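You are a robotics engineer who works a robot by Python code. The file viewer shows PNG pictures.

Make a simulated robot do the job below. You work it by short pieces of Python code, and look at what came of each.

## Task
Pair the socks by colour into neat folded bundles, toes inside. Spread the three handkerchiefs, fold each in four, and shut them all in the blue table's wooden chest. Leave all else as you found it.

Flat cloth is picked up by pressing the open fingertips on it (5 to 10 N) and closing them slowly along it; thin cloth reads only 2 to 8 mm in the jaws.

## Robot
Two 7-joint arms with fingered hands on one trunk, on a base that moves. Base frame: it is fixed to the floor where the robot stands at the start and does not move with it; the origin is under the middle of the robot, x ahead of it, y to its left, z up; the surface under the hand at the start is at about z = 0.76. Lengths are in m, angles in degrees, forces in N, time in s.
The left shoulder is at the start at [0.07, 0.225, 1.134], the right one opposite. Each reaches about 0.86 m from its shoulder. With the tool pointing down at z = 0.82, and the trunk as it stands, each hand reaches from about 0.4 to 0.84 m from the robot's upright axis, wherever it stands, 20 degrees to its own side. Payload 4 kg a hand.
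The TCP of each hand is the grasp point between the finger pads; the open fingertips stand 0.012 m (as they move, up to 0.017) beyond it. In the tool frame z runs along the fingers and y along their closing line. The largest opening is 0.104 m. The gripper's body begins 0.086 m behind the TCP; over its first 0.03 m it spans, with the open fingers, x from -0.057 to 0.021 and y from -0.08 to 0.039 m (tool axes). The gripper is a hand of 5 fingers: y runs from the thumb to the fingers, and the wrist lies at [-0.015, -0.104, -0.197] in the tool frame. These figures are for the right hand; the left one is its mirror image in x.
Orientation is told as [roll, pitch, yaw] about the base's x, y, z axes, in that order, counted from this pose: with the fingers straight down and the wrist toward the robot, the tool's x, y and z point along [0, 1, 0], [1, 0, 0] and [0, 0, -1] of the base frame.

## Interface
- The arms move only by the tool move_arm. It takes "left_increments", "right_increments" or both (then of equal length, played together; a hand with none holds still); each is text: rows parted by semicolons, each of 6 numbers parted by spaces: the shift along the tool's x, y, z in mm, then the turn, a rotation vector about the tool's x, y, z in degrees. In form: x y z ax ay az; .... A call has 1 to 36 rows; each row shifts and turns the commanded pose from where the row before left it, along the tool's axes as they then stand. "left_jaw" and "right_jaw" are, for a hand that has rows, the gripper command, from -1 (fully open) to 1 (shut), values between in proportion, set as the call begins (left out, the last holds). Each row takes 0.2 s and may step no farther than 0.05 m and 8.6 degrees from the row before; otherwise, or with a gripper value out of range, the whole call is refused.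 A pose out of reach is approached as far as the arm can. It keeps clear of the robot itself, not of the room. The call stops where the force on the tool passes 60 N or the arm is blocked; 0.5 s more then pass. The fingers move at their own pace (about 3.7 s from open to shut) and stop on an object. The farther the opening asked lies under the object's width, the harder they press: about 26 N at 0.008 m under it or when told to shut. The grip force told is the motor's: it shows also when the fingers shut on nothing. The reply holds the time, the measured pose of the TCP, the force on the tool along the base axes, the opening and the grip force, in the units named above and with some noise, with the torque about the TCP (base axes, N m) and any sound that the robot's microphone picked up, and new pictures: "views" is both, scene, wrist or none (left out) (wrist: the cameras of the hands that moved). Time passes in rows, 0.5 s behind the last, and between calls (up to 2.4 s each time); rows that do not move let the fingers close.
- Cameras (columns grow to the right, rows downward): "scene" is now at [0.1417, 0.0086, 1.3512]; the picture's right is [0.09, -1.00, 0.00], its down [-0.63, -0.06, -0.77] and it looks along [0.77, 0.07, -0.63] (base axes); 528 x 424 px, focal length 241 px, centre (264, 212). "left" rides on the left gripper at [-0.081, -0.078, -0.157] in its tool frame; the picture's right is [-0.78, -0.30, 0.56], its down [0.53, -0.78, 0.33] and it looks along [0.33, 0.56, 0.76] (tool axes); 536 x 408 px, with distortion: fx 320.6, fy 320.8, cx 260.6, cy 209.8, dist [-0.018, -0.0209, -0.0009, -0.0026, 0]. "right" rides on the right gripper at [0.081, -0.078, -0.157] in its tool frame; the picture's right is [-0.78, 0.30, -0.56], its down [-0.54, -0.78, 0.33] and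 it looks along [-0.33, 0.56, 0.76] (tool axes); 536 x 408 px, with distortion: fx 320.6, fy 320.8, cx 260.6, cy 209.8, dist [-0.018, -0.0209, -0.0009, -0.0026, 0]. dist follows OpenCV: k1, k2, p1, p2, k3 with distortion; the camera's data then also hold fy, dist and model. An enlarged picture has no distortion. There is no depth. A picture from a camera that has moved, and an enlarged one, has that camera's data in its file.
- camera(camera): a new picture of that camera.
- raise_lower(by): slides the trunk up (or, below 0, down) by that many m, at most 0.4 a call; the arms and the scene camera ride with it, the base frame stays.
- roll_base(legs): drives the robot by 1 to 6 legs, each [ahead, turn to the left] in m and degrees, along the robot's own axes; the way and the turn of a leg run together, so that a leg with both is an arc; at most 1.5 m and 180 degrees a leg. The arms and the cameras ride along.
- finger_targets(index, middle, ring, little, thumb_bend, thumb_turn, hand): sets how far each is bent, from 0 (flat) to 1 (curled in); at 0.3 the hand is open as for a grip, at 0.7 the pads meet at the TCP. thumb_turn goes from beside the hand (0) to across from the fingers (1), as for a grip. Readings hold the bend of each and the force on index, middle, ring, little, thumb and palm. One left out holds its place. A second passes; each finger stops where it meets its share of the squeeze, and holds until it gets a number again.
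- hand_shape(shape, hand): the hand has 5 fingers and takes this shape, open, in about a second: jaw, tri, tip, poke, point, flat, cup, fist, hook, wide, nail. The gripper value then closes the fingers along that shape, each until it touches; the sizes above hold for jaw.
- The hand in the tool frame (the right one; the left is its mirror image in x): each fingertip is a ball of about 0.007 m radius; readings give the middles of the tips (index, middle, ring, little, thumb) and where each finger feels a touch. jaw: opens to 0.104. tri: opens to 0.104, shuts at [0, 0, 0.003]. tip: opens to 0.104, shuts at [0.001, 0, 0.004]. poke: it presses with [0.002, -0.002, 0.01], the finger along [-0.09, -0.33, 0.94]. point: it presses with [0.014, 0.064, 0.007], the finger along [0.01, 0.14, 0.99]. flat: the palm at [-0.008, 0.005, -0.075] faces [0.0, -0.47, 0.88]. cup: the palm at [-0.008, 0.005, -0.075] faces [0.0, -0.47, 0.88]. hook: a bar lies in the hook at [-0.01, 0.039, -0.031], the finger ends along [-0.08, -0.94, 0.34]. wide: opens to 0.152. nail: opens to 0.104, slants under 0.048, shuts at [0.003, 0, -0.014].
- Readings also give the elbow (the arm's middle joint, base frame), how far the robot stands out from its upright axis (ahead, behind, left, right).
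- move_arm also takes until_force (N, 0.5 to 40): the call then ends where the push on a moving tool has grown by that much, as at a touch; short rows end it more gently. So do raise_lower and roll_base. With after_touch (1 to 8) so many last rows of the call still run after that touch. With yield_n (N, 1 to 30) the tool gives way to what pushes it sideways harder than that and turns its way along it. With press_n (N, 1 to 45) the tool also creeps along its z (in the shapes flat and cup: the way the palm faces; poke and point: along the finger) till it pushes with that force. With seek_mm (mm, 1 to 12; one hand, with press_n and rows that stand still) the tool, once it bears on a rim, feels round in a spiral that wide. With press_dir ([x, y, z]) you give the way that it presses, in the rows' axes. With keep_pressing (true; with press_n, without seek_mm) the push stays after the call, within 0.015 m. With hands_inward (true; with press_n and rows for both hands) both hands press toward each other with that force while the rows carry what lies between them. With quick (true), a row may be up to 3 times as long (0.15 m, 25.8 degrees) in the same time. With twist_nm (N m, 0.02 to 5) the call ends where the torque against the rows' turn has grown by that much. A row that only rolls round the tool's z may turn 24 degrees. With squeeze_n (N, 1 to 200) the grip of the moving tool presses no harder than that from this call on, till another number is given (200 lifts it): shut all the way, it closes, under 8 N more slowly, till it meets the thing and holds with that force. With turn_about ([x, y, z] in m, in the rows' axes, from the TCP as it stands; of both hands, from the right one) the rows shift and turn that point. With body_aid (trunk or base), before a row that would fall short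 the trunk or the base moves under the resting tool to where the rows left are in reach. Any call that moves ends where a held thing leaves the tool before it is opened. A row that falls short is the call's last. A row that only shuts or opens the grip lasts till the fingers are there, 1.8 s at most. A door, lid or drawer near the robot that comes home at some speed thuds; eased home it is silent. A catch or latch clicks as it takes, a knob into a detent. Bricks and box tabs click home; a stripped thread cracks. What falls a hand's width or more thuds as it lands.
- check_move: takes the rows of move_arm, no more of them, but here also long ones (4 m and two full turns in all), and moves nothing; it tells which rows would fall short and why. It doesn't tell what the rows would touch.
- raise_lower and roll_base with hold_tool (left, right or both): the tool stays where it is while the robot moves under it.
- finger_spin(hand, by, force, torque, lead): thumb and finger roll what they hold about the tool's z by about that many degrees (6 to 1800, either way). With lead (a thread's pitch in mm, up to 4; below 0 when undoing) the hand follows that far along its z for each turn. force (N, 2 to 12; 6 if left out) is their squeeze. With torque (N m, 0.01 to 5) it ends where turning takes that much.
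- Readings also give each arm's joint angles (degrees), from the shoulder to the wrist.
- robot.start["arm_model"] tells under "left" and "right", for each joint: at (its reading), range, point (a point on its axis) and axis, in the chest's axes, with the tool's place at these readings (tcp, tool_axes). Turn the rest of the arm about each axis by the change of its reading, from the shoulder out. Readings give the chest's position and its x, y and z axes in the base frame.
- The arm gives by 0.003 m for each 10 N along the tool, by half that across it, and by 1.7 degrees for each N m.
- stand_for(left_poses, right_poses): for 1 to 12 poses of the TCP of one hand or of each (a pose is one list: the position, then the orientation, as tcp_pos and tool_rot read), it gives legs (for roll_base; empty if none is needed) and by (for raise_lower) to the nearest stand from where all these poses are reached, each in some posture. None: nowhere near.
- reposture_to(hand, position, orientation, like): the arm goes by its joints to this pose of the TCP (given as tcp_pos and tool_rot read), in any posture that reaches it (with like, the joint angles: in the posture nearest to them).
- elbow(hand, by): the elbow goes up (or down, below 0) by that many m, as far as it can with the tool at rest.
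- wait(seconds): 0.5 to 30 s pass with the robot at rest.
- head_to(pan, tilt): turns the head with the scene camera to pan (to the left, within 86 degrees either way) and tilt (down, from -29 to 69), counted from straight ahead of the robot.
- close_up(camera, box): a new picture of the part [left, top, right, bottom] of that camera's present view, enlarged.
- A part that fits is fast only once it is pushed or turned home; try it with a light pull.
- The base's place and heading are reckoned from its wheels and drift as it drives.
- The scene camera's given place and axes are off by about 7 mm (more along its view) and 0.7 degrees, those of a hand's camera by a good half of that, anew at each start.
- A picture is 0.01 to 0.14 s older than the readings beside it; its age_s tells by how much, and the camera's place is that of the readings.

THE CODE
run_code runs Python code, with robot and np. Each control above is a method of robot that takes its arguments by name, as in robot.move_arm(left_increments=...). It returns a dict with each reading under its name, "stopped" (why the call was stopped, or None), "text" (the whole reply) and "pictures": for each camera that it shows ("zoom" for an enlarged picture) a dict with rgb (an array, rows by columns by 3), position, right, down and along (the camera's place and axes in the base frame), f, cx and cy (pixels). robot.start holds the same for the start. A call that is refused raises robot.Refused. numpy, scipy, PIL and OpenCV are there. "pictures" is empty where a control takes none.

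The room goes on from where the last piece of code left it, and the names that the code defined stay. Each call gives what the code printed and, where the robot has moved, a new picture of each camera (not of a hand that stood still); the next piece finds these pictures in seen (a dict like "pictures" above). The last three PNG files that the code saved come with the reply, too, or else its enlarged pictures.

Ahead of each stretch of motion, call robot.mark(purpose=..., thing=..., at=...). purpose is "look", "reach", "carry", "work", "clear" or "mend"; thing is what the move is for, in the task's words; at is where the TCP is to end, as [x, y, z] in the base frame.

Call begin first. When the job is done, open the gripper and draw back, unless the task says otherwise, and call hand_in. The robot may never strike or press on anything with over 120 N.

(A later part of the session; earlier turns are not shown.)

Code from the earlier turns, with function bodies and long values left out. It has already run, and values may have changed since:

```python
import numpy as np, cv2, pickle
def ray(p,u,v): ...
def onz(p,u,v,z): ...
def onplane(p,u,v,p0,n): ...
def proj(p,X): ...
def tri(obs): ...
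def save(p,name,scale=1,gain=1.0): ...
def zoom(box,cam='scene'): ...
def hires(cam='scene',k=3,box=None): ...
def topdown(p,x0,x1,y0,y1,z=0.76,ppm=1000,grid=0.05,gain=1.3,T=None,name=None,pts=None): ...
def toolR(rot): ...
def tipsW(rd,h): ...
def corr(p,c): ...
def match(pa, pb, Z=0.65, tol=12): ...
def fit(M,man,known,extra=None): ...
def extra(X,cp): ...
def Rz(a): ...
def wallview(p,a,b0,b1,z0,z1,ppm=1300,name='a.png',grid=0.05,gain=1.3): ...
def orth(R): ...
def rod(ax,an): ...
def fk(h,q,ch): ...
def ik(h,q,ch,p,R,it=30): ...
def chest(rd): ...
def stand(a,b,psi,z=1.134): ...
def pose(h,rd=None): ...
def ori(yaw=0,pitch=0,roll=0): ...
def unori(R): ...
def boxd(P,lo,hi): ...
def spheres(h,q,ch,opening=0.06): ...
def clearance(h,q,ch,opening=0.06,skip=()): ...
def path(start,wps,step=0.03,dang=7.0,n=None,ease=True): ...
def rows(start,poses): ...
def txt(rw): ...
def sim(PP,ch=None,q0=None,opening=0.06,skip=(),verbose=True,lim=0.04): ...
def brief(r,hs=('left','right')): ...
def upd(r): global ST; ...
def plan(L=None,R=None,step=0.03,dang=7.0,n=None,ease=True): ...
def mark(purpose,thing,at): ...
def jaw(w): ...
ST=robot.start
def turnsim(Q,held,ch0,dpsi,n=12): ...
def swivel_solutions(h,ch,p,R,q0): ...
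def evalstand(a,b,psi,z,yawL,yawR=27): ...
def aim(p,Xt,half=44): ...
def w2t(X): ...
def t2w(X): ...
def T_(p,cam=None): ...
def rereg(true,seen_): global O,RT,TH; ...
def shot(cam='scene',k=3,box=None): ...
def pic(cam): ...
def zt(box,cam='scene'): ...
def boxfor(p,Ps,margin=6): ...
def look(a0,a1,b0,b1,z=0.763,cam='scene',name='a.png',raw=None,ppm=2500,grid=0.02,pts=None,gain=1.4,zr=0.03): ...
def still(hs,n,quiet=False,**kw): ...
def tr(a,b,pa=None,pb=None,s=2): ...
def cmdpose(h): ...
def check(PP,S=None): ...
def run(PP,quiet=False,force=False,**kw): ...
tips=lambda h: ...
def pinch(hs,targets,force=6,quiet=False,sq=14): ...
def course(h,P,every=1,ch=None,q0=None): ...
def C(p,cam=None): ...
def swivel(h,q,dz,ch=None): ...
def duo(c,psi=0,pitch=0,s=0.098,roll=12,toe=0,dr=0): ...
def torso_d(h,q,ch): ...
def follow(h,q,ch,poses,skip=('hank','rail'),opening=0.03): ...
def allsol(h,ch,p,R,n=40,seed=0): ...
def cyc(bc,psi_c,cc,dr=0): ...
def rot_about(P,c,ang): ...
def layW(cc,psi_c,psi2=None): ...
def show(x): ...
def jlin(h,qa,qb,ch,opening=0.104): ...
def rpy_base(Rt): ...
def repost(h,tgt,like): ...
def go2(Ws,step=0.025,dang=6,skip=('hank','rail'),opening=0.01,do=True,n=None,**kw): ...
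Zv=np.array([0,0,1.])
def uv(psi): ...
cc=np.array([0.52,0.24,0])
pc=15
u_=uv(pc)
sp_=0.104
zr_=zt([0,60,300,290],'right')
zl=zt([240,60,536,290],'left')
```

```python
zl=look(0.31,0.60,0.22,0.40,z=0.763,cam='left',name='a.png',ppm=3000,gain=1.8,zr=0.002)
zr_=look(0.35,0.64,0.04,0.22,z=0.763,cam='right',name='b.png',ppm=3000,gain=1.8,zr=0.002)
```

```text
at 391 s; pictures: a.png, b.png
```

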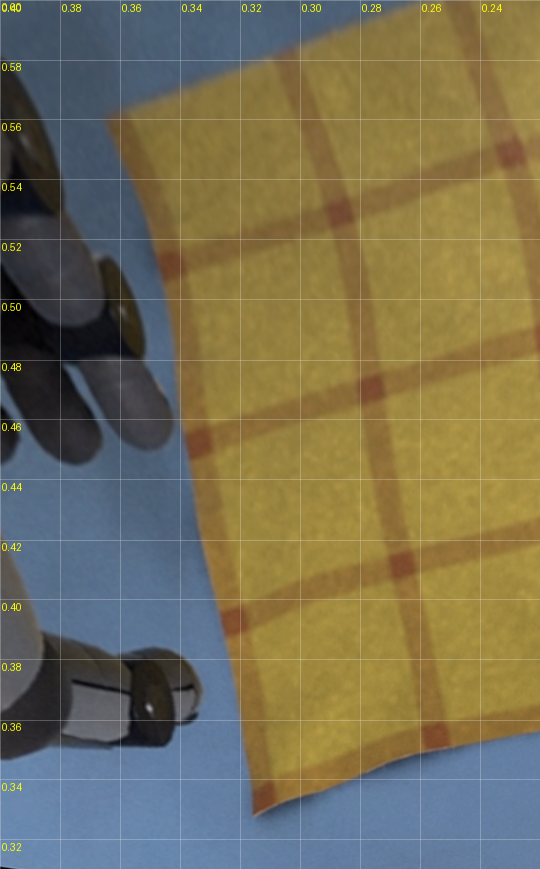

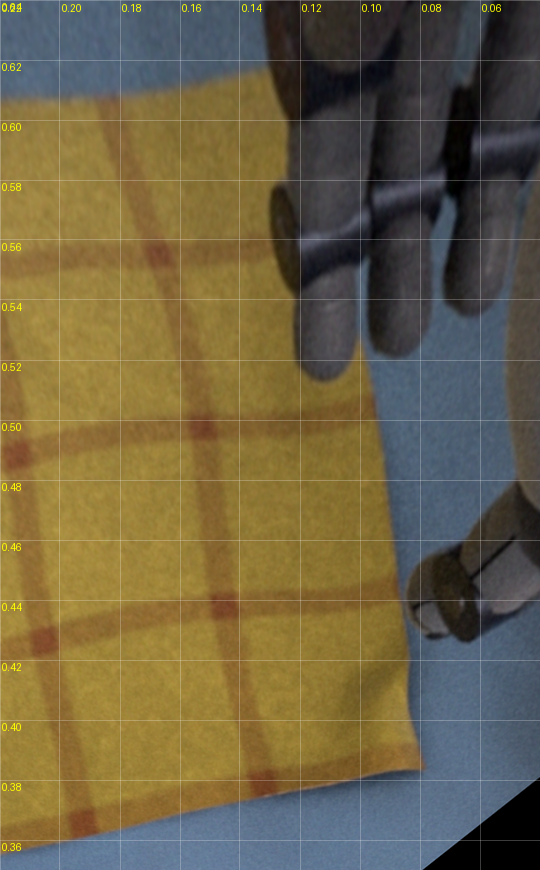

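```python
mL=np.array([0.452,0.3155,0]); mR=np.array([0.497,0.116,0]); RL=ori(11,2,-5); RR=ori(14,2,5)
mark('reach','yellow handkerchief, at both ends of its middle line',mL+0.775*Zv)
PP=plan(L=[(mL-0.01*u_+0.815*Zv,RL),(mL+0.79*Zv,RL),(mL+0.7765*Zv,RL)],R=[(mR-0.01*u_+0.815*Zv,RR),(mR+0.79*Zv,RR),(mR+0.7765*Zv,RR)],step=0.018)
sim(PP,opening=0.036); r=run(PP,left_jaw=jaw(0.036),right_jaw=jaw(0.036))
r=still(['left','right'],3,press_n=6)
print(np.round(tips('left'),4),np.round(tips('right'),4))
zl=zt([190,170,400,380],'left'); save(zl,'b.png',2,1.8)
zr_=zt([120,170,330,380],'right'); save(zr_,'c.png',2,1.8)
```

```text
left n 8 err 0.0001 q [ 39.  43. -67.  79.  43. -32.  29.] elbow [0.049 0.343 1.084] max b 0.372 {'table': (0.033, 'thumb', 7)}
right n 8 err 0.0001 q [ 36.   7. -72.  77.  -2. -74.  86.] elbow [ 0.388 -0.25   1.012] max b -0.250 {'table': (0.033, 'thumb', 7)}
between arms (np.float64(0.016), 'cam', 'cam', 5)
t 393.6 stopped None {}
  left [0.4521 0.3155 0.7763] [11.   1.9 -5. ] F [-1.3, 0.8, 0.5] w 0.0372 g 0.2 [0.1, 0.0, 0.0, 0.1, 0.0, 0.0] elb [0.048 0.341 1.082] q [38.7, 42.8, -65.6, 78.6, 43.5, -32.5, 27.8]
  right [0.4969 0.1156 0.7769] [13.9  2.   4.7] F [1.6, -1.9, 0.1] w 0.0342 g 0.0 [0.1, 0.0, 0.1, 0.0, 0.0, 0.0] elb [ 0.39  -0.248  1.013] q [36.3, 6.9, -72.1, 77.1, -2.0, -74.0, 86.0]
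t 394.7 stopped None {'left_mean force': [-1.72, 0.79, 2.2], 'right_mean force': [0.78, -2.54, 2.16]}
  left [0.4523 0.3151 0.7731] [11.1  2.  -5. ] F [-2.6, 0.8, 6.0] w 0.0361 g 0.0 [0.0, 0.0, 0.1, 0.0, 0.0, 0.0] elb [0.05 0.34 1.08] q [38.6, 42.2, -65.7, 77.7, 43.6, -32.0, 27.5]
  right [0.4967 0.1167 0.7716] [14.   2.   4.8] F [0.9, -3.7, 4.6] w 0.0369 g 0.0 [0.0, 0.0, 0.0, 0.0, 0.0, 0.0] elb [ 0.388 -0.246  1.012] q [36.0, 6.4, -72.1, 75.6, -2.3, -72.9, 86.1]
[[0.478  0.3131 0.7707]
 [0.4745 0.3302 0.7685]
 [0.4725 0.3463 0.7711]
 [0.4701 0.3632 0.7825]
 [0.4263 0.3103 0.7688]] [[0.519  0.1287 0.7682]
 [0.5238 0.1122 0.7672]
 [0.5284 0.0962 0.77  ]
 [0.5341 0.081  0.781 ]
 [0.4719 0.1099 0.7689]]
at 395 s; pictures: scene, right, left, b.png, c.png
```

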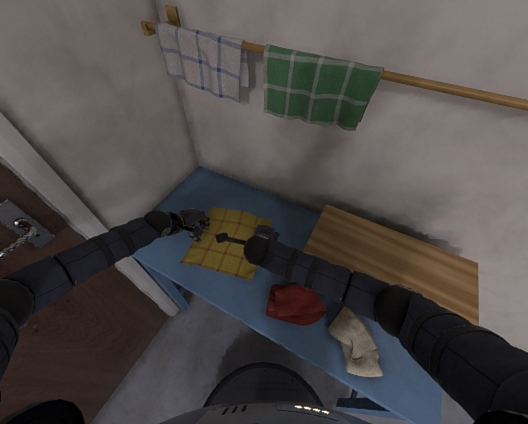

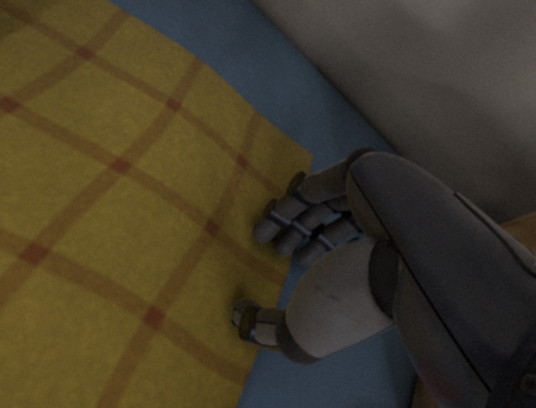

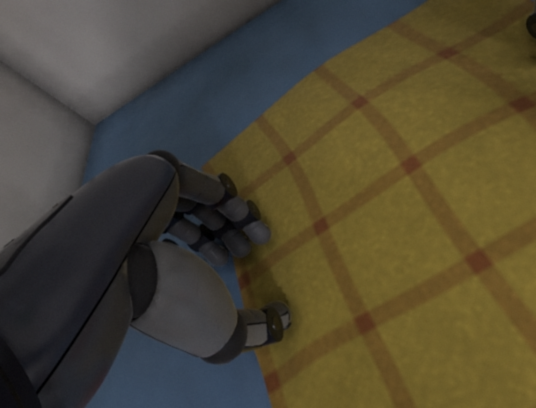

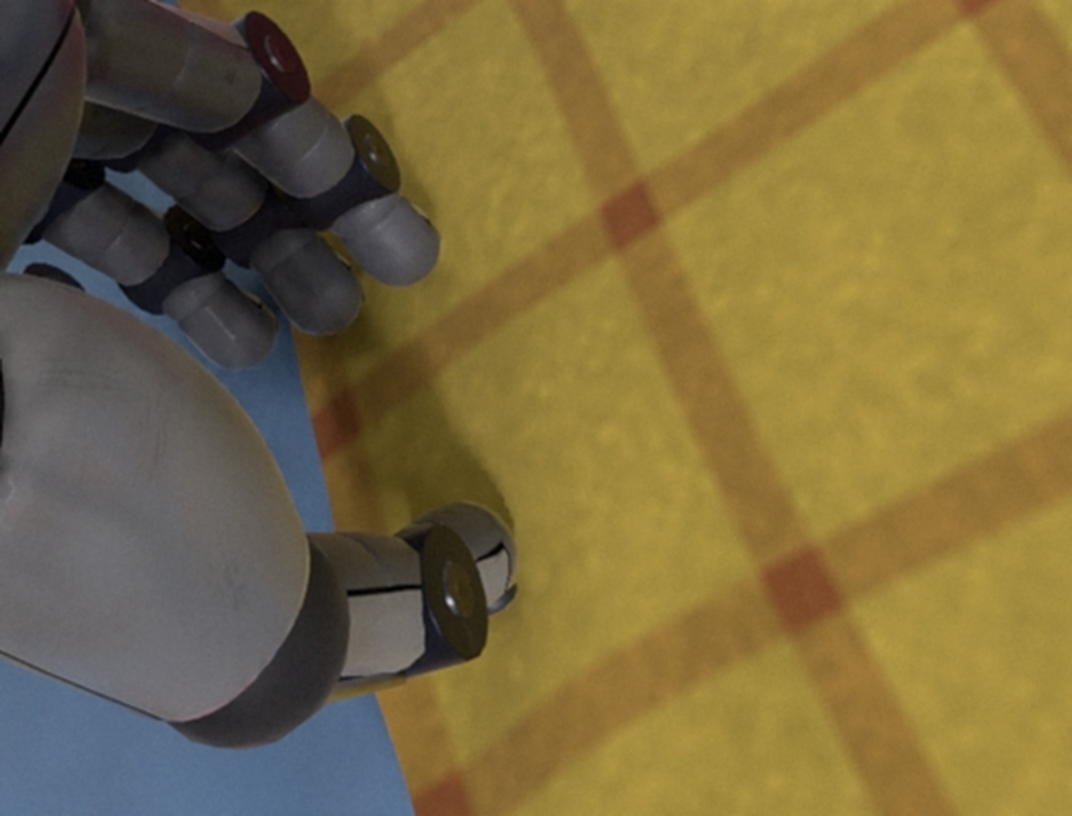

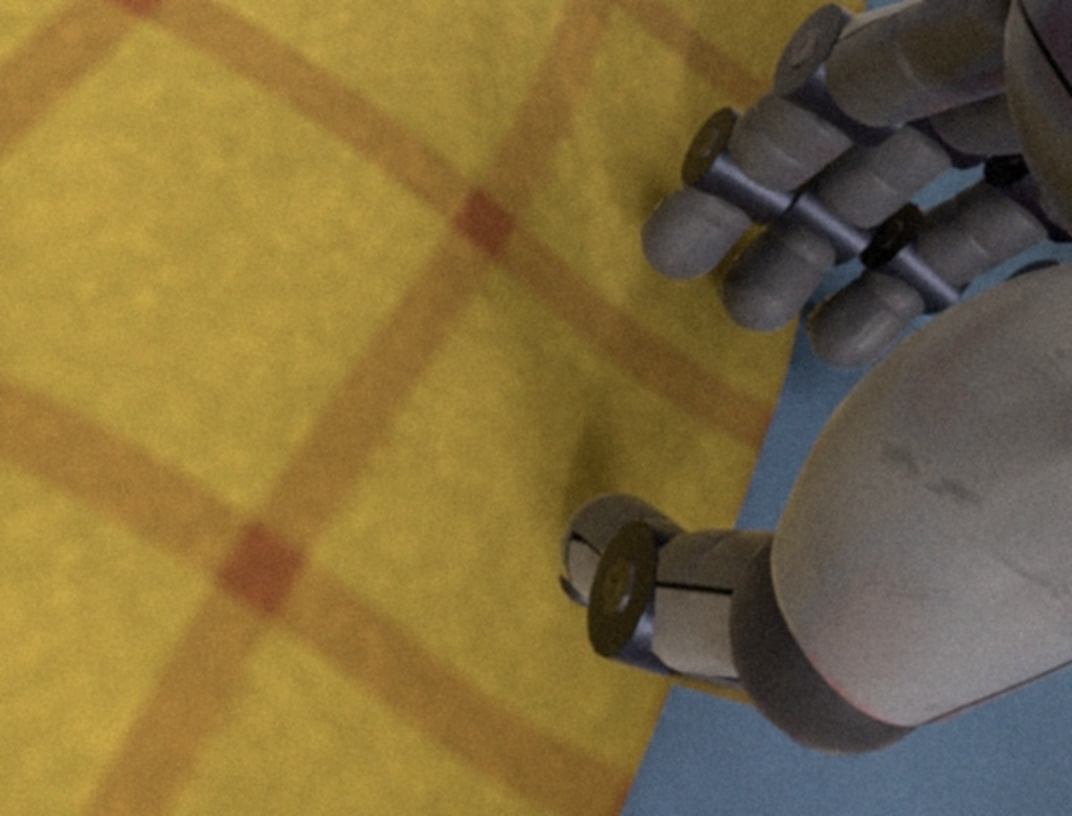

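```python
r=still(['left','right'],1,press_n=6,squeeze_n=10,left_jaw=1,right_jaw=1)
print(r['left_fingertips'],r['right_fingertips'])
zl=zt([190,100,536,400],'left'); save(zl,'b.png',2,1.8)
zr_=zt([0,100,346,400],'right'); save(zr_,'c.png',2,1.8)
```

```text
t 397.0 stopped None {}
  left [0.4532 0.3148 0.7736] [11.   2.3 -5. ] F [-1.2, 0.3, 4.7] w 0.0 g 9.7 [0.1, 0.0, 0.1, 0.1, 0.1, 0.0] elb [0.05 0.34 1.08] q [38.5, 42.2, -65.6, 77.8, 43.3, -31.9, 27.6]
  right [0.4966 0.1178 0.7724] [14.   2.1  5. ] F [0.6, -1.5, 6.1] w 0.0 g 9.4 [0.1, 0.0, 0.0, 0.1, 0.0, 0.1] elb [ 0.388 -0.246  1.012] q [36.1, 6.4, -72.1, 75.7, -2.4, -72.8, 86.2]
[[-0.0073, 0.0041, 0.0049], [0.0113, 0.0046, 0.0043], [0.028, 0.0007, 0.0001], [0.0431, 0.002, -0.0119], [-0.0008, -0.009, 0.0041]] [[0.0048, 0.0024, 0.0043], [-0.0117, 0.0025, 0.0041], [-0.0284, -0.0007, 0.0019], [-0.0423, 0.002, -0.0123], [0.0, -0.0108, 0.0041]]
at 397 s; pictures: scene, right, left, b.png, c.png
```

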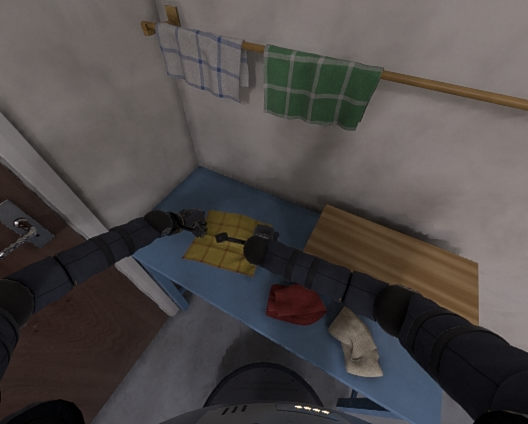

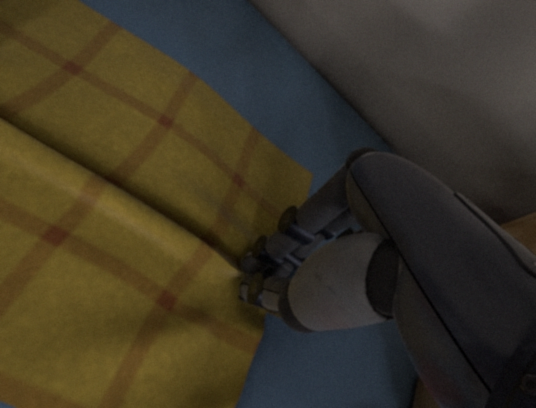

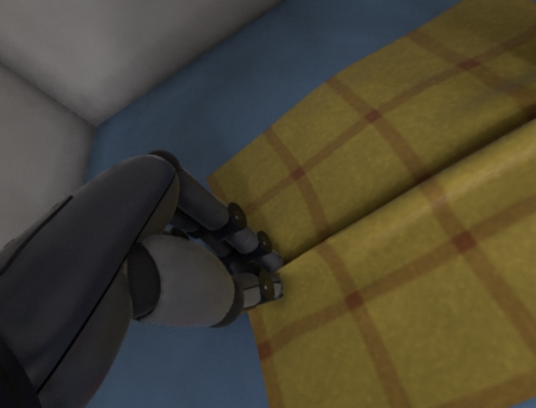

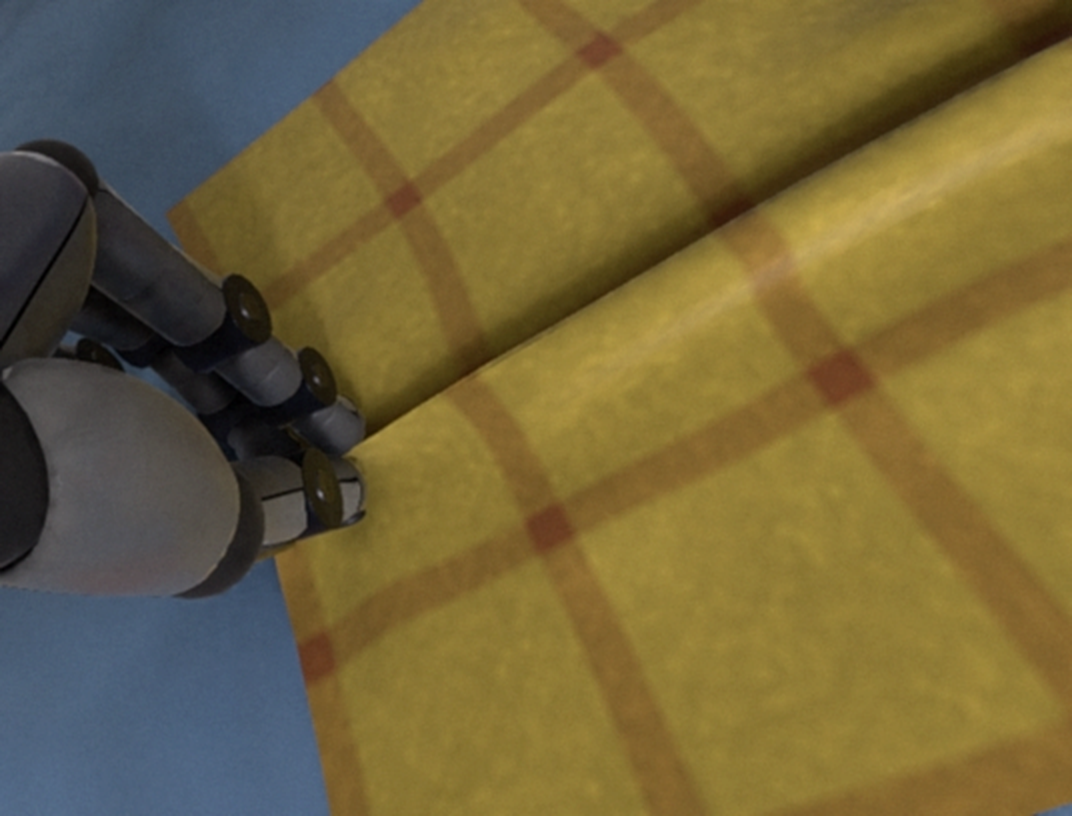

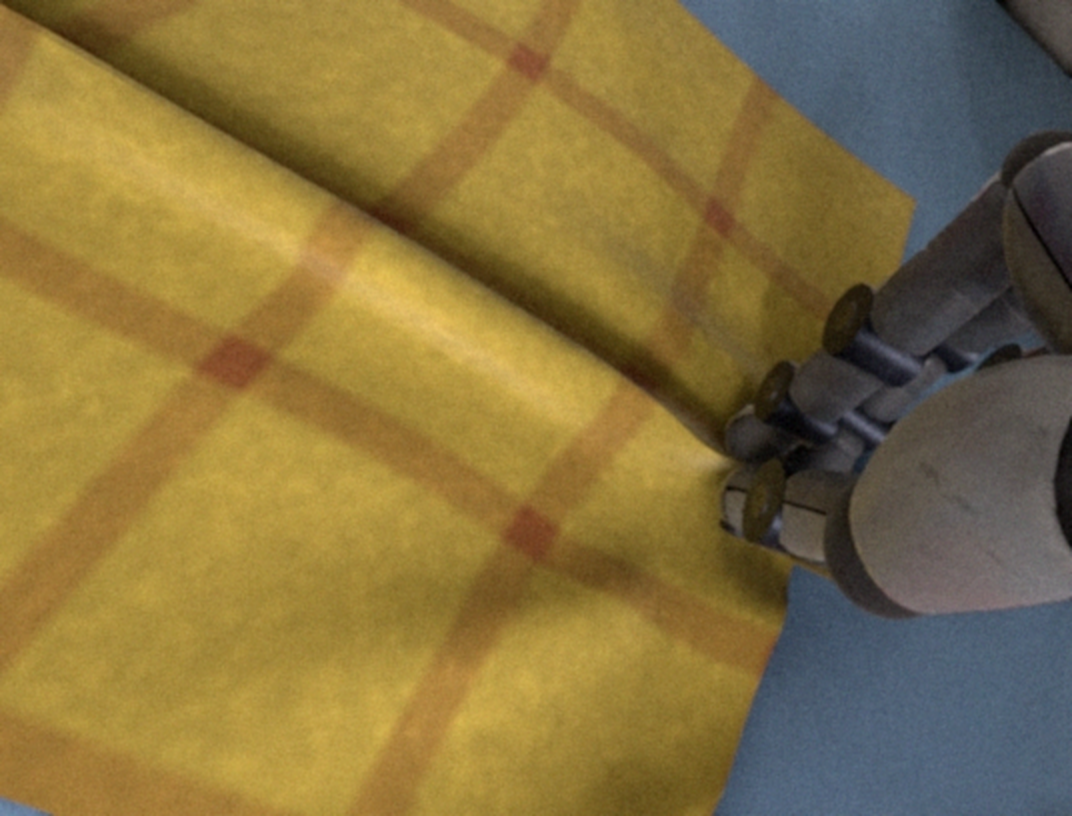

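```python
cm=(pose('left')[0]+pose('right')[0])/2; cm[2]=0; sp_=np.linalg.norm((pose('left')[0]-pose('right')[0])[:2])/2; print(cm,sp_)
mark('work','fold the yellow handkerchief in half',cm+0.09*uv(10)+0.90*Zv)
r=go2([duo(cm+0.80*Zv,12.5,2,s=sp_,roll=5,toe=1.5),duo(cm+0.01*uv(12)+0.87*Zv,11,4,s=sp_+0.001,roll=6,toe=1),duo(cm+0.05*uv(10)+0.905*Zv,8,8,s=sp_+0.002,roll=7),duo([0.585,0.225,0.905],5,10,s=sp_+0.002,roll=8)],step=0.016)
zs=look(0.45,0.70,0.08,0.38,z=0.77,name=None,raw='a.png',zr=0.14,gain=1.6)
zl=zt([190,100,536,408],'left'); save(zl,'b.png',2,1.8)
zr_=zt([0,100,346,408],'right'); save(zr_,'c.png',2,1.8)
```

```text
[0.4749 0.2163 0.    ] 0.1008451907628718
left n 15 err 0.0002 q [ 55.  34. -64.  66.  67. -36.   4.] elbow [0.13  0.339 1.123] max b 0.366 {'table': (0.038, 'thumb', 0)}
right n 15 err 0.0002 q [ 46.   9. -64.  82.  -1. -83.  85.] elbow [ 0.433 -0.24   1.055] max b -0.240 {'table': (0.037, 'thumb', 0)}
between arms (np.float64(0.014), 'cam', 'cam', 2)
t 400.6 stopped None {}
  left [0.5776 0.3283 0.9043] [ 5.1  9.6 -7.9] F [-1.7, 0.3, -0.6] w 0.0 g 2.8 [0.0, 0.0, 0.1, 0.0, 0.0, 0.0] elb [0.132 0.339 1.122] q [55.4, 33.9, -63.2, 65.8, 66.8, -36.6, 4.2]
  right [0.5948 0.1226 0.9049] [ 4.8 10.   8.2] F [-0.1, -2.2, 0.1] w 0.0 g 9.6 [0.1, 0.0, 0.0, 0.1, 0.0, 0.0] elb [ 0.433 -0.241  1.053] q [45.9, 8.8, -64.0, 82.1, -1.3, -82.7, 84.4]
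at 402 s; pictures: scene, right, left, a.png, b.png, c.png
```

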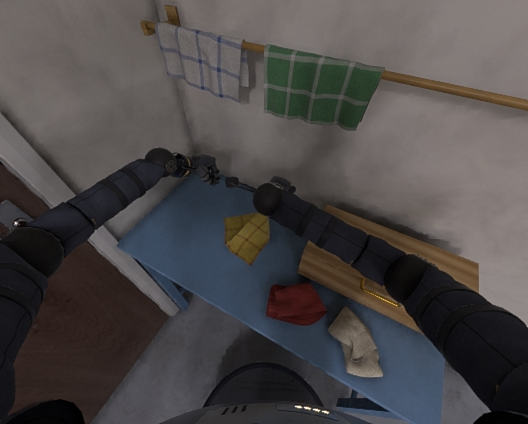

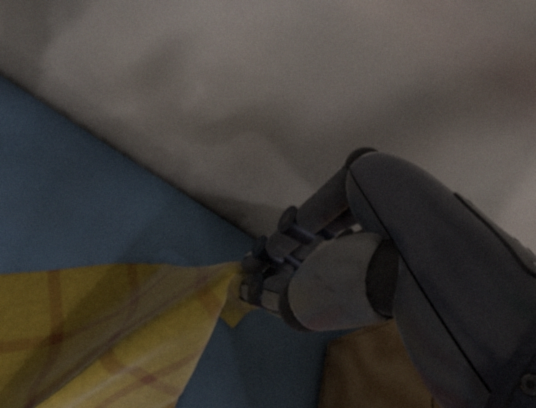

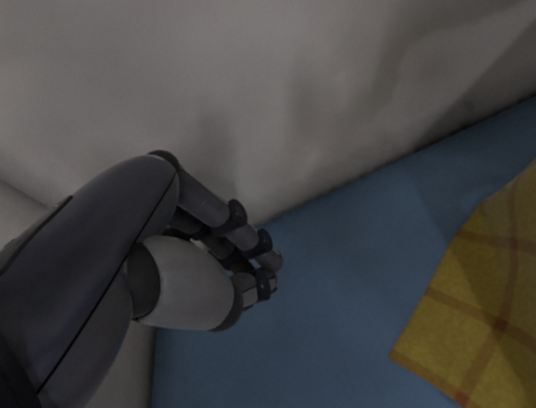

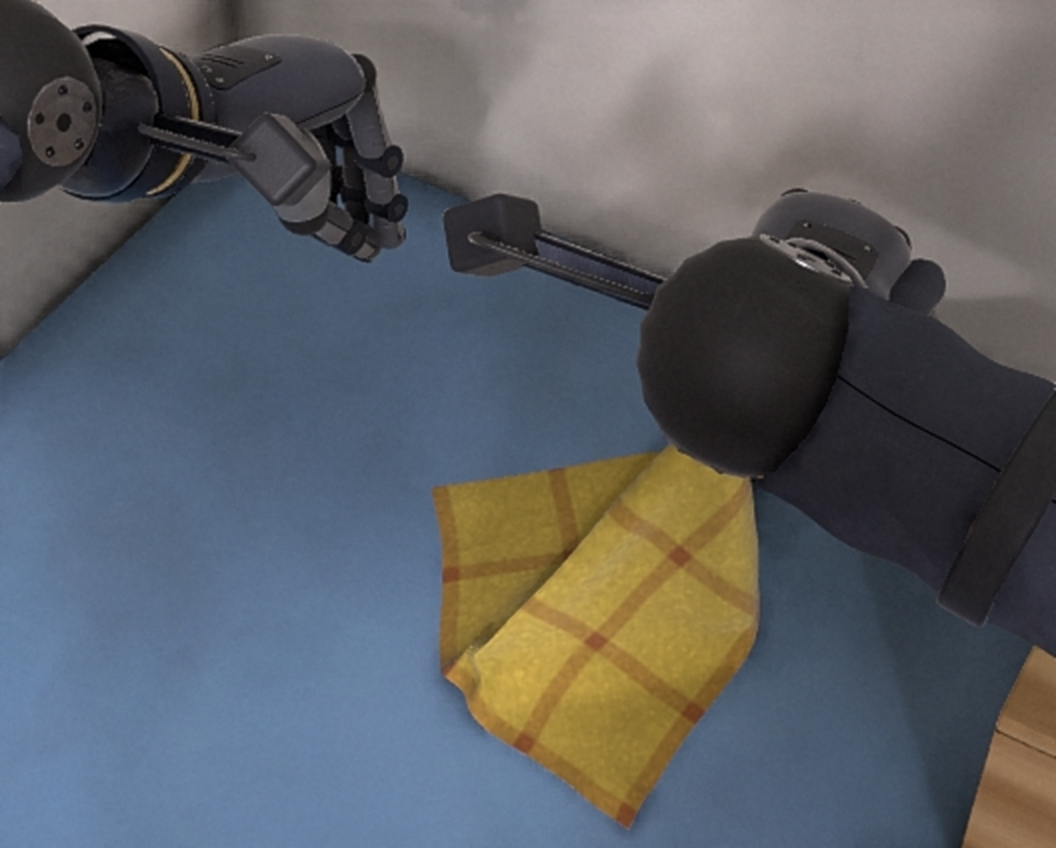

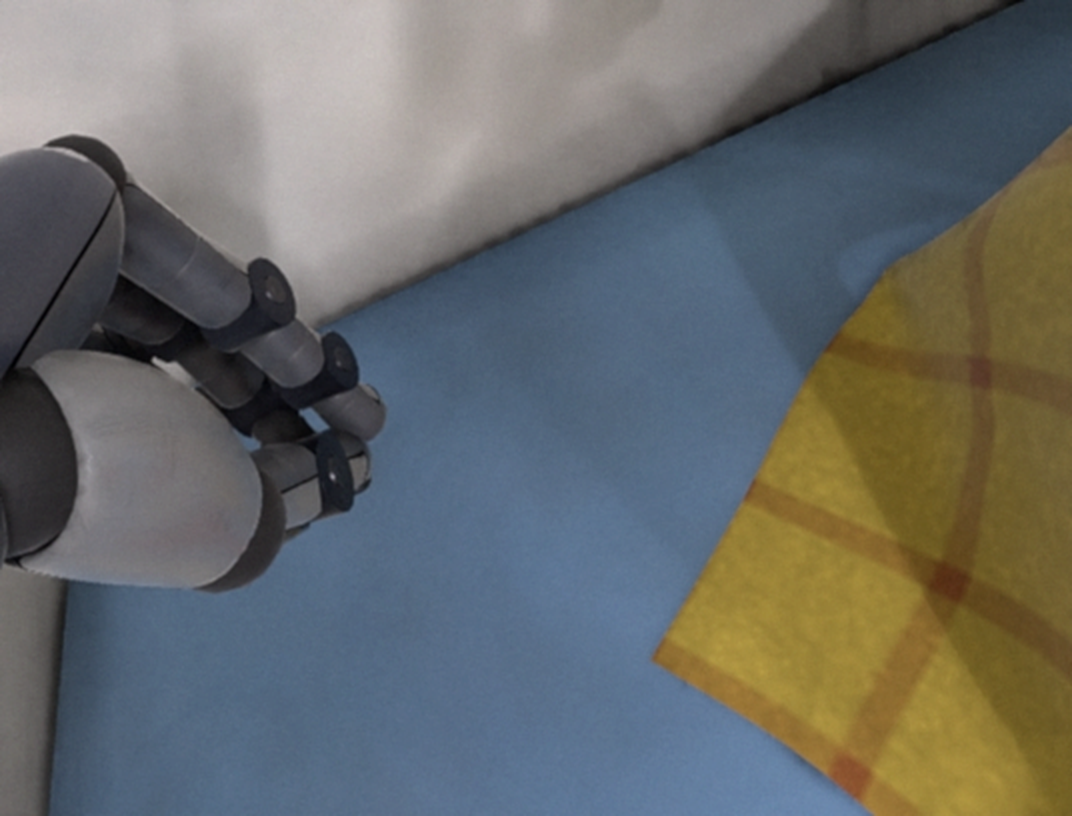

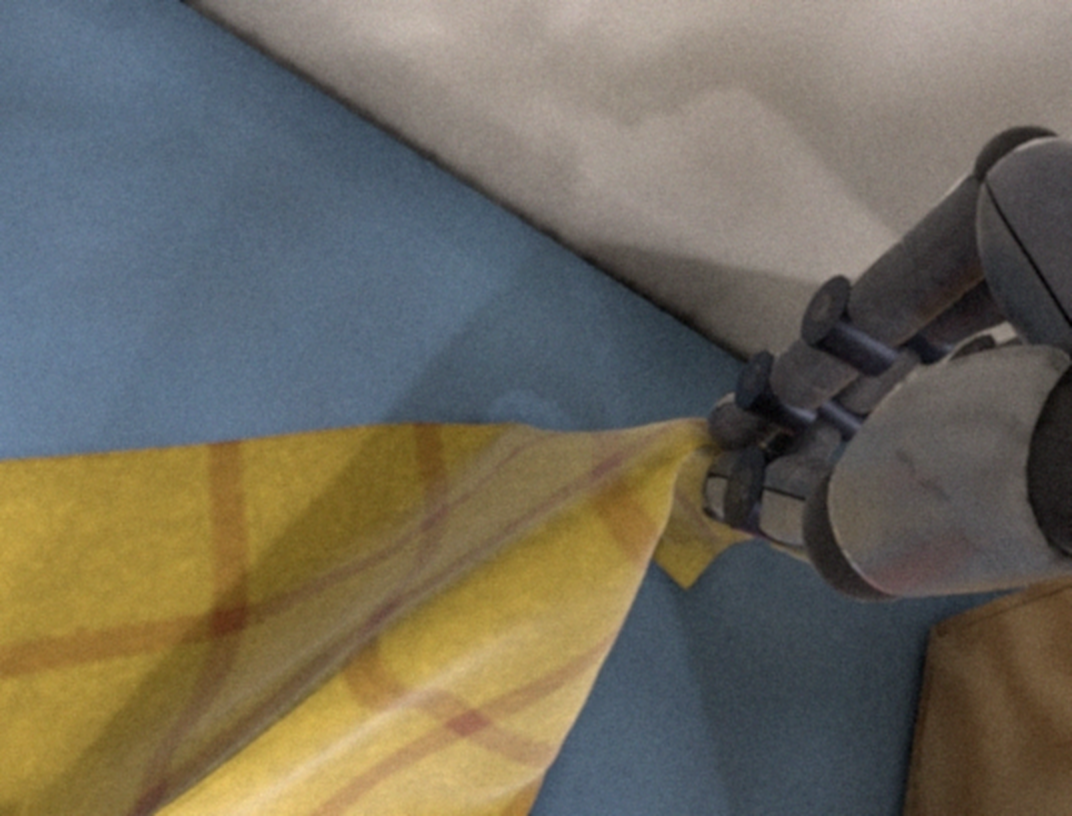

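```python
zs=look(0.40,0.62,0.12,0.34,z=0.765,name='a.png',raw='b.png',zr=0.02,ppm=3500,gain=1.7)
zl=zt([330,150,536,408],'left'); save(zl,'c.png',2,1.8)
print(ST['left_fingertips'],ST['right_fingertips'])
```

```text
[[-0.0072, 0.0044, 0.0041], [0.0102, 0.0021, 0.0036], [0.0267, 0.0041, 0.0006], [0.0427, 0.0055, -0.0132], [0.0006, -0.0048, 0.0024]] [[0.0048, 0.0024, 0.0043], [-0.0104, 0.0008, 0.0034], [-0.0284, -0.0007, 0.0019], [-0.0423, 0.002, -0.0123], [0.0, -0.0108, 0.0041]]
at 402 s; pictures: a.png, b.png, c.png
```

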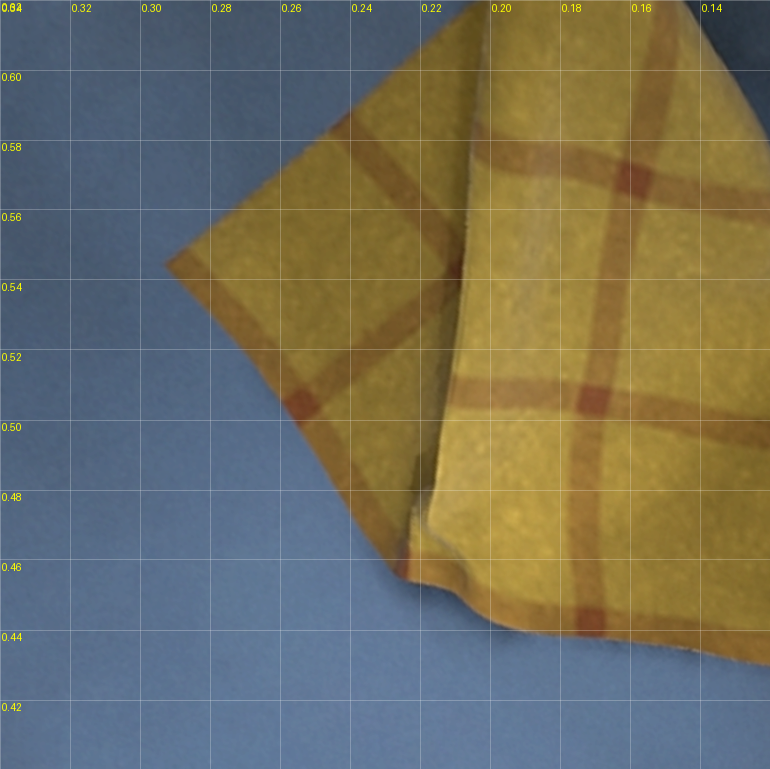

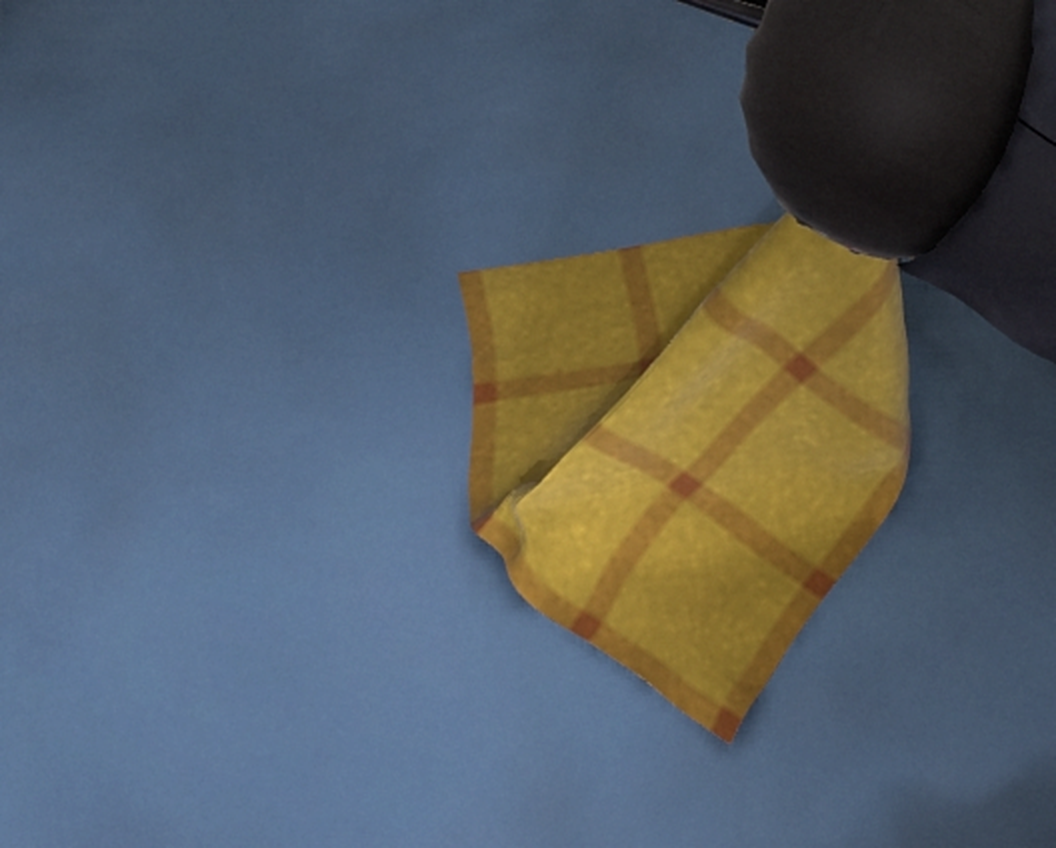

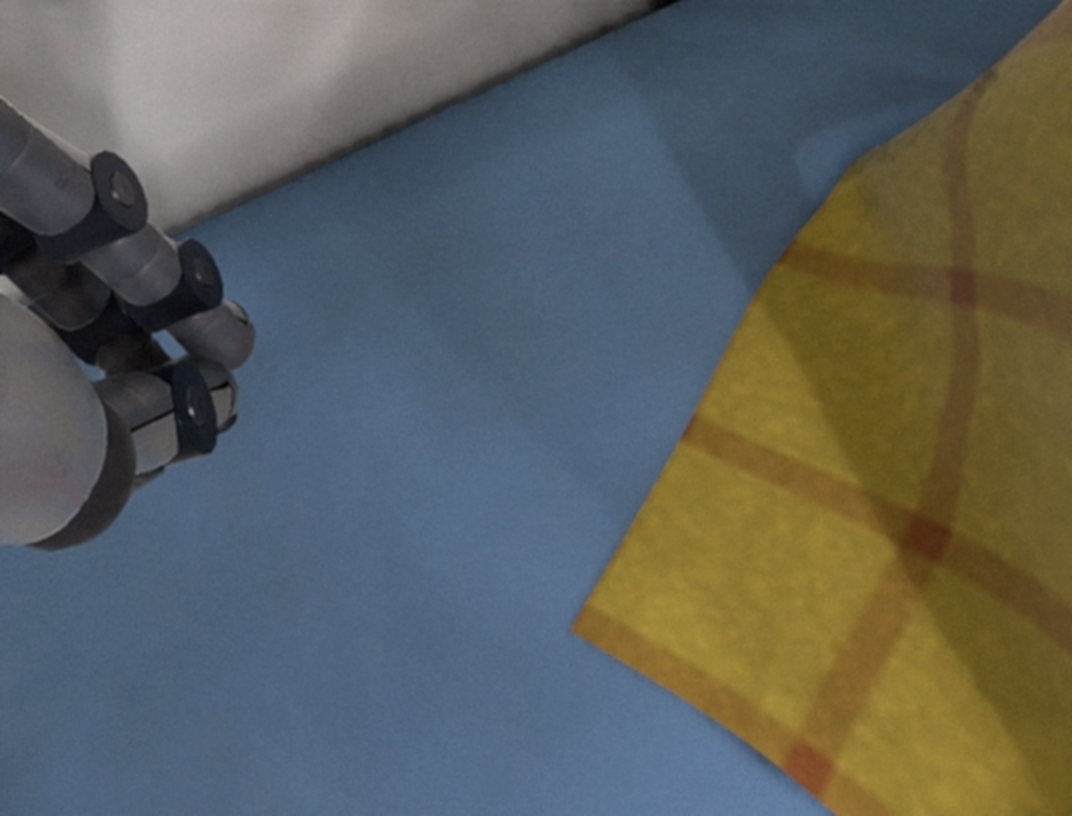

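```python
mL=np.array([0.476,0.205,0]); RL=ori(52,2,-2)
PP=plan(L=[([0.54,0.28,0.885],ori(25,5,-5)),(mL+[0,0.008,0.84],RL),(mL+0.805*Zv,RL)],R=[([0.618,0.105,0.85],ori(48,8,14))],step=0.02)
Q=sim(PP,opening=0.048)
P2={'left':path(PP['left'][-1],[(mL+0.773*Zv,RL)]),'right':[PP['right'][-1]]}; sim(P2,q0=Q)
print(check(PP))
```

```text
left n 12 err 0.0002 q [ 36.  24. -65.  89.   4. -80.  86.] elbow [0.113 0.268 1.031] max b 0.340 {}
right n 12 err 0.0002 q [ 52.  25. -73.  73.  44. -34.  37.] elbow [ 0.475 -0.318  1.089] max b -0.246 {}
between arms (np.float64(-0.03), 'cam', 'cam', 6)
left n 2 err 0.0000 q [ 35.  22. -67.  84.   2. -75.  88.] elbow [0.113 0.259 1.023] max b 0.264 {'table': (0.03, 'thumb', 1)}
right n 1 err 0.0000 q [ 52.  25. -73.  73.  44. -34.  37.] elbow [ 0.475 -0.318  1.089] max b -0.318 {}
between arms (np.float64(0.022), 'cam', 'cam', 0)
True
at 402 s; pictures: scene
```

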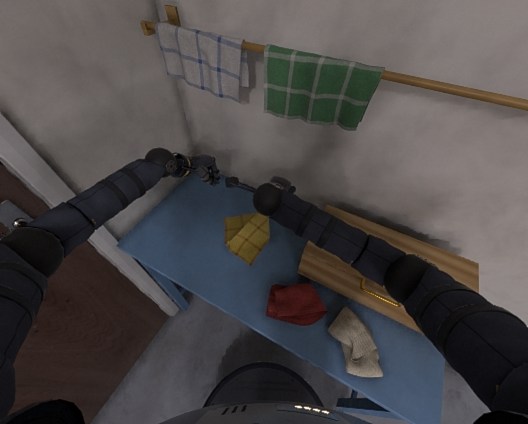

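```python
Pl=path(pose('left'),[([0.53,0.31,0.88],ori(15,5,-8)),(mL+[-0.005,0.035,0.835],ori(40,2,-5)),(mL+0.803*Zv,RL)],n=15)
Pr=path(pose('right'),[([0.62,0.103,0.85],ori(50,8,16))],n=9); Pr+= [Pr[-1]]*6
PP={'left':Pl,'right':Pr}; Q=sim(PP,opening=0.048)
mark('mend','yellow handkerchief, left end of the middle line',mL+0.775*Zv)
r=run(PP,left_jaw=jaw(0.048))
zs=look(0.40,0.66,0.06,0.34,z=0.765,name=None,raw='b.png',zr=0.06,gain=1.7)
zl=look(0.42,0.56,0.13,0.28,z=0.768,cam='left',name='a.png',raw='c.png',pts=tips('left'),ppm=4000,gain=1.9)
```

```text
left n 15 err 0.0000 q [ 34.  23. -63.  89.   2. -80.  84.] elbow [0.11  0.261 1.024] max b 0.346 {}
right n 15 err 0.0001 q [ 53.  26. -75.  71.  53. -30.  30.] elbow [ 0.479 -0.32   1.095] max b -0.249 {'wall': (0.038, 'fing', 14), 'chest': (0.039, 'palm', 14)}
between arms (np.float64(0.023), 'cam', 'cam', 14)
t 405.2 stopped None {}
  left [0.4761 0.2044 0.8029] [51.8  1.7 -1.9] F [-2.3, 0.8, 1.6] w 0.0479 g 0.0 [0.0, 0.0, 0.1, 0.0, 0.0, 0.0] elb [0.109 0.259 1.022] q [33.7, 22.3, -61.7, 88.7, 1.5, -79.9, 83.2]
  right [0.62   0.1029 0.8497] [50.1  7.9 15.7] F [0.8, -2.6, -1.1] w 0.0 g 9.9 [0.0, 0.0, 0.0, 0.1, 0.0, 0.0] elb [ 0.478 -0.32   1.094] q [52.4, 25.4, -73.8, 71.4, 52.4, -31.2, 29.5]
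at 405 s; pictures: scene, right, left, b.png, a.png, c.png
```

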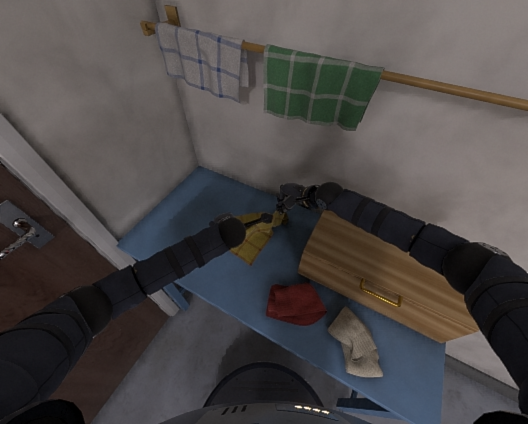

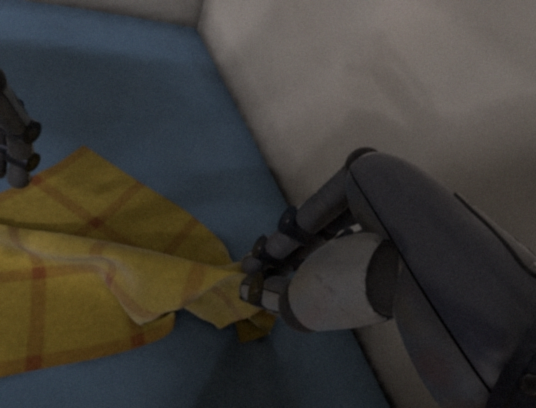

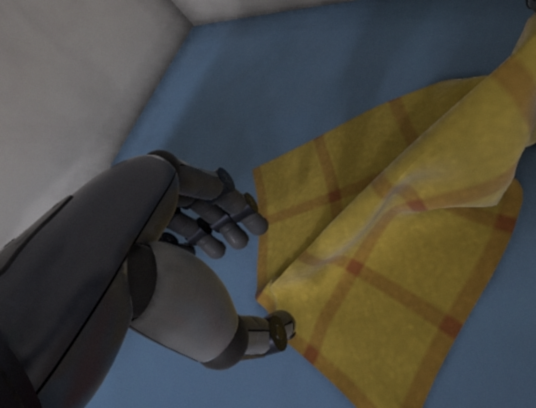

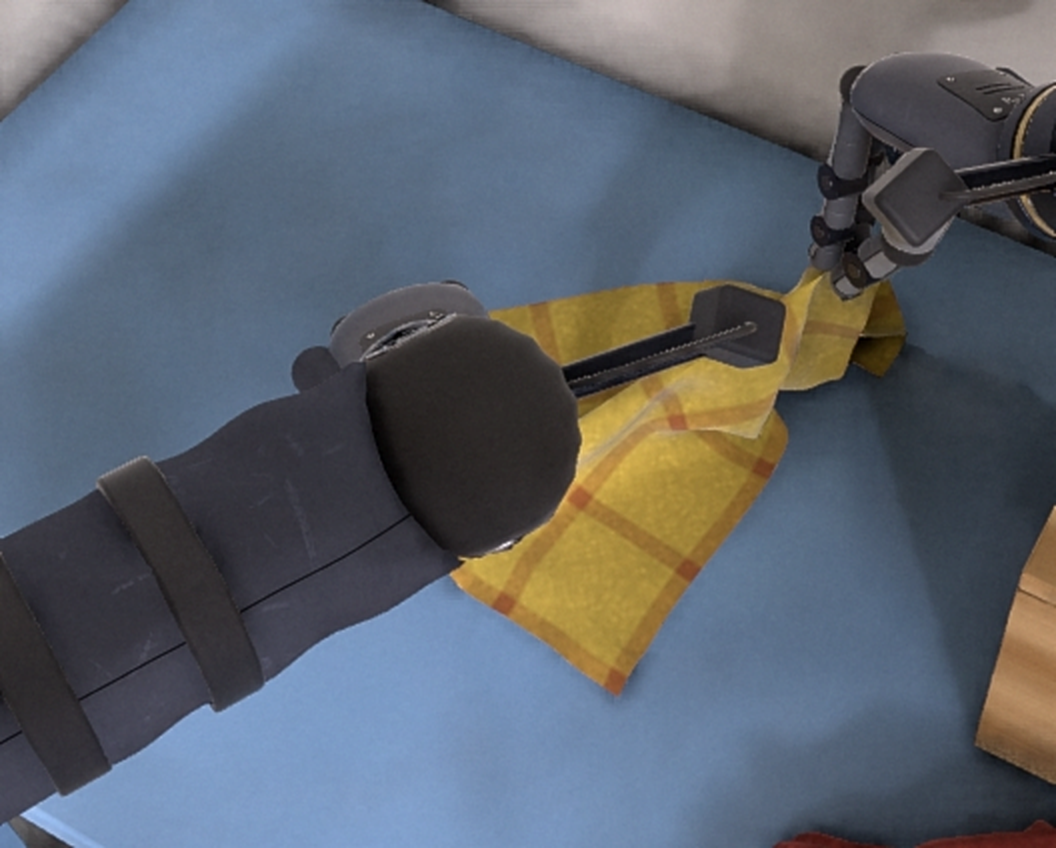

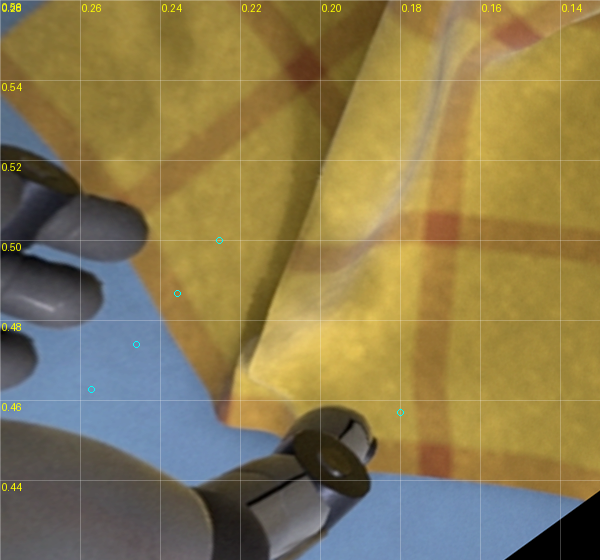

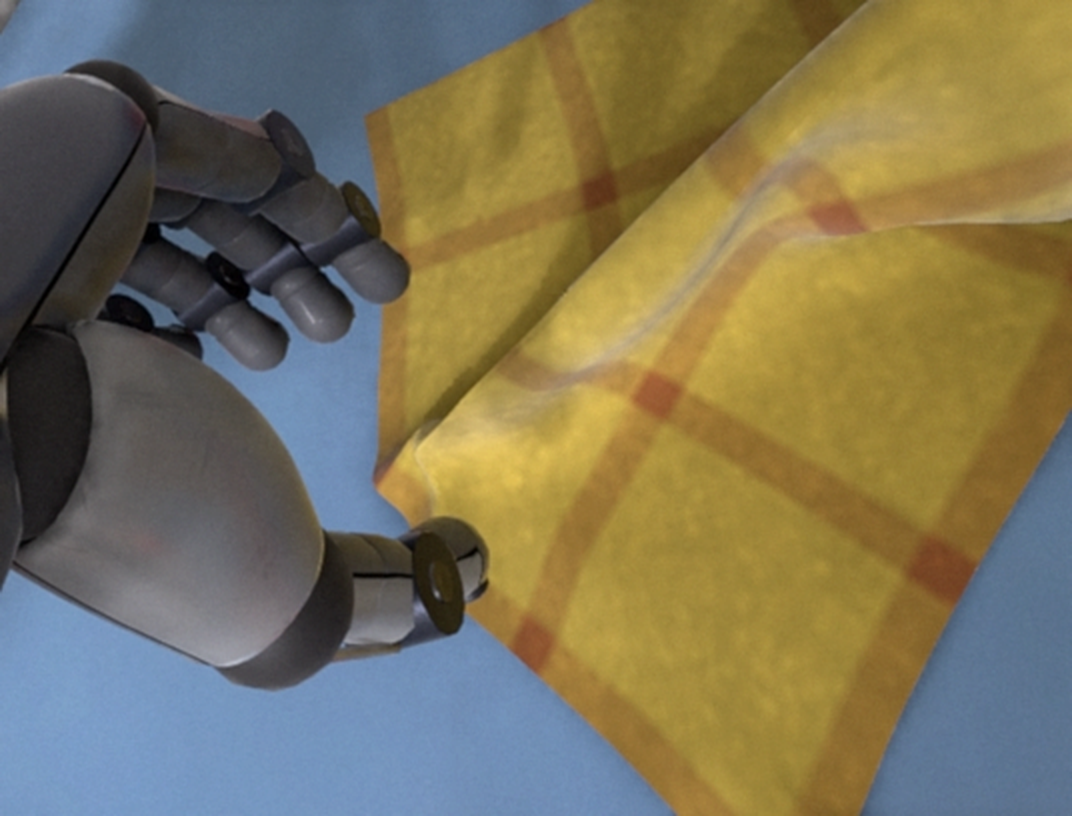

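```python
r=pinch('left',([0.479,0.2065,0.7755],RL),force=6,sq=12)
zl=zt([190,100,536,400],'left'); save(zl,'b.png',2,1.8)
zr_=zt([0,100,346,400],'right'); save(zr_,'c.png',2,1.8)
```

```text
t 409.8 stopped None {'left_touch': [None, None, None, None, [-0.0028, -0.0156, 0.0127]]}
  left [0.4803 0.2064 0.7733] [52.2  2.3 -2.2] F [0.3, -1.7, 5.6] w 0.0 g 12.0 [0.0, 0.0, 0.0, 0.0, 0.6, 0.0] elb [0.111 0.25  1.017] q [33.2, 20.7, -63.3, 82.7, -0.3, -75.0, 85.6]
left [[-0.0058, 0.0027, 0.0038], [0.0104, 0.001, 0.0056], [0.0285, 0.0002, -0.0004], [0.0432, 0.0008, -0.0119], [0.0001, -0.011, 0.0047]]
at 410 s; pictures: scene, left, b.png, c.png
```

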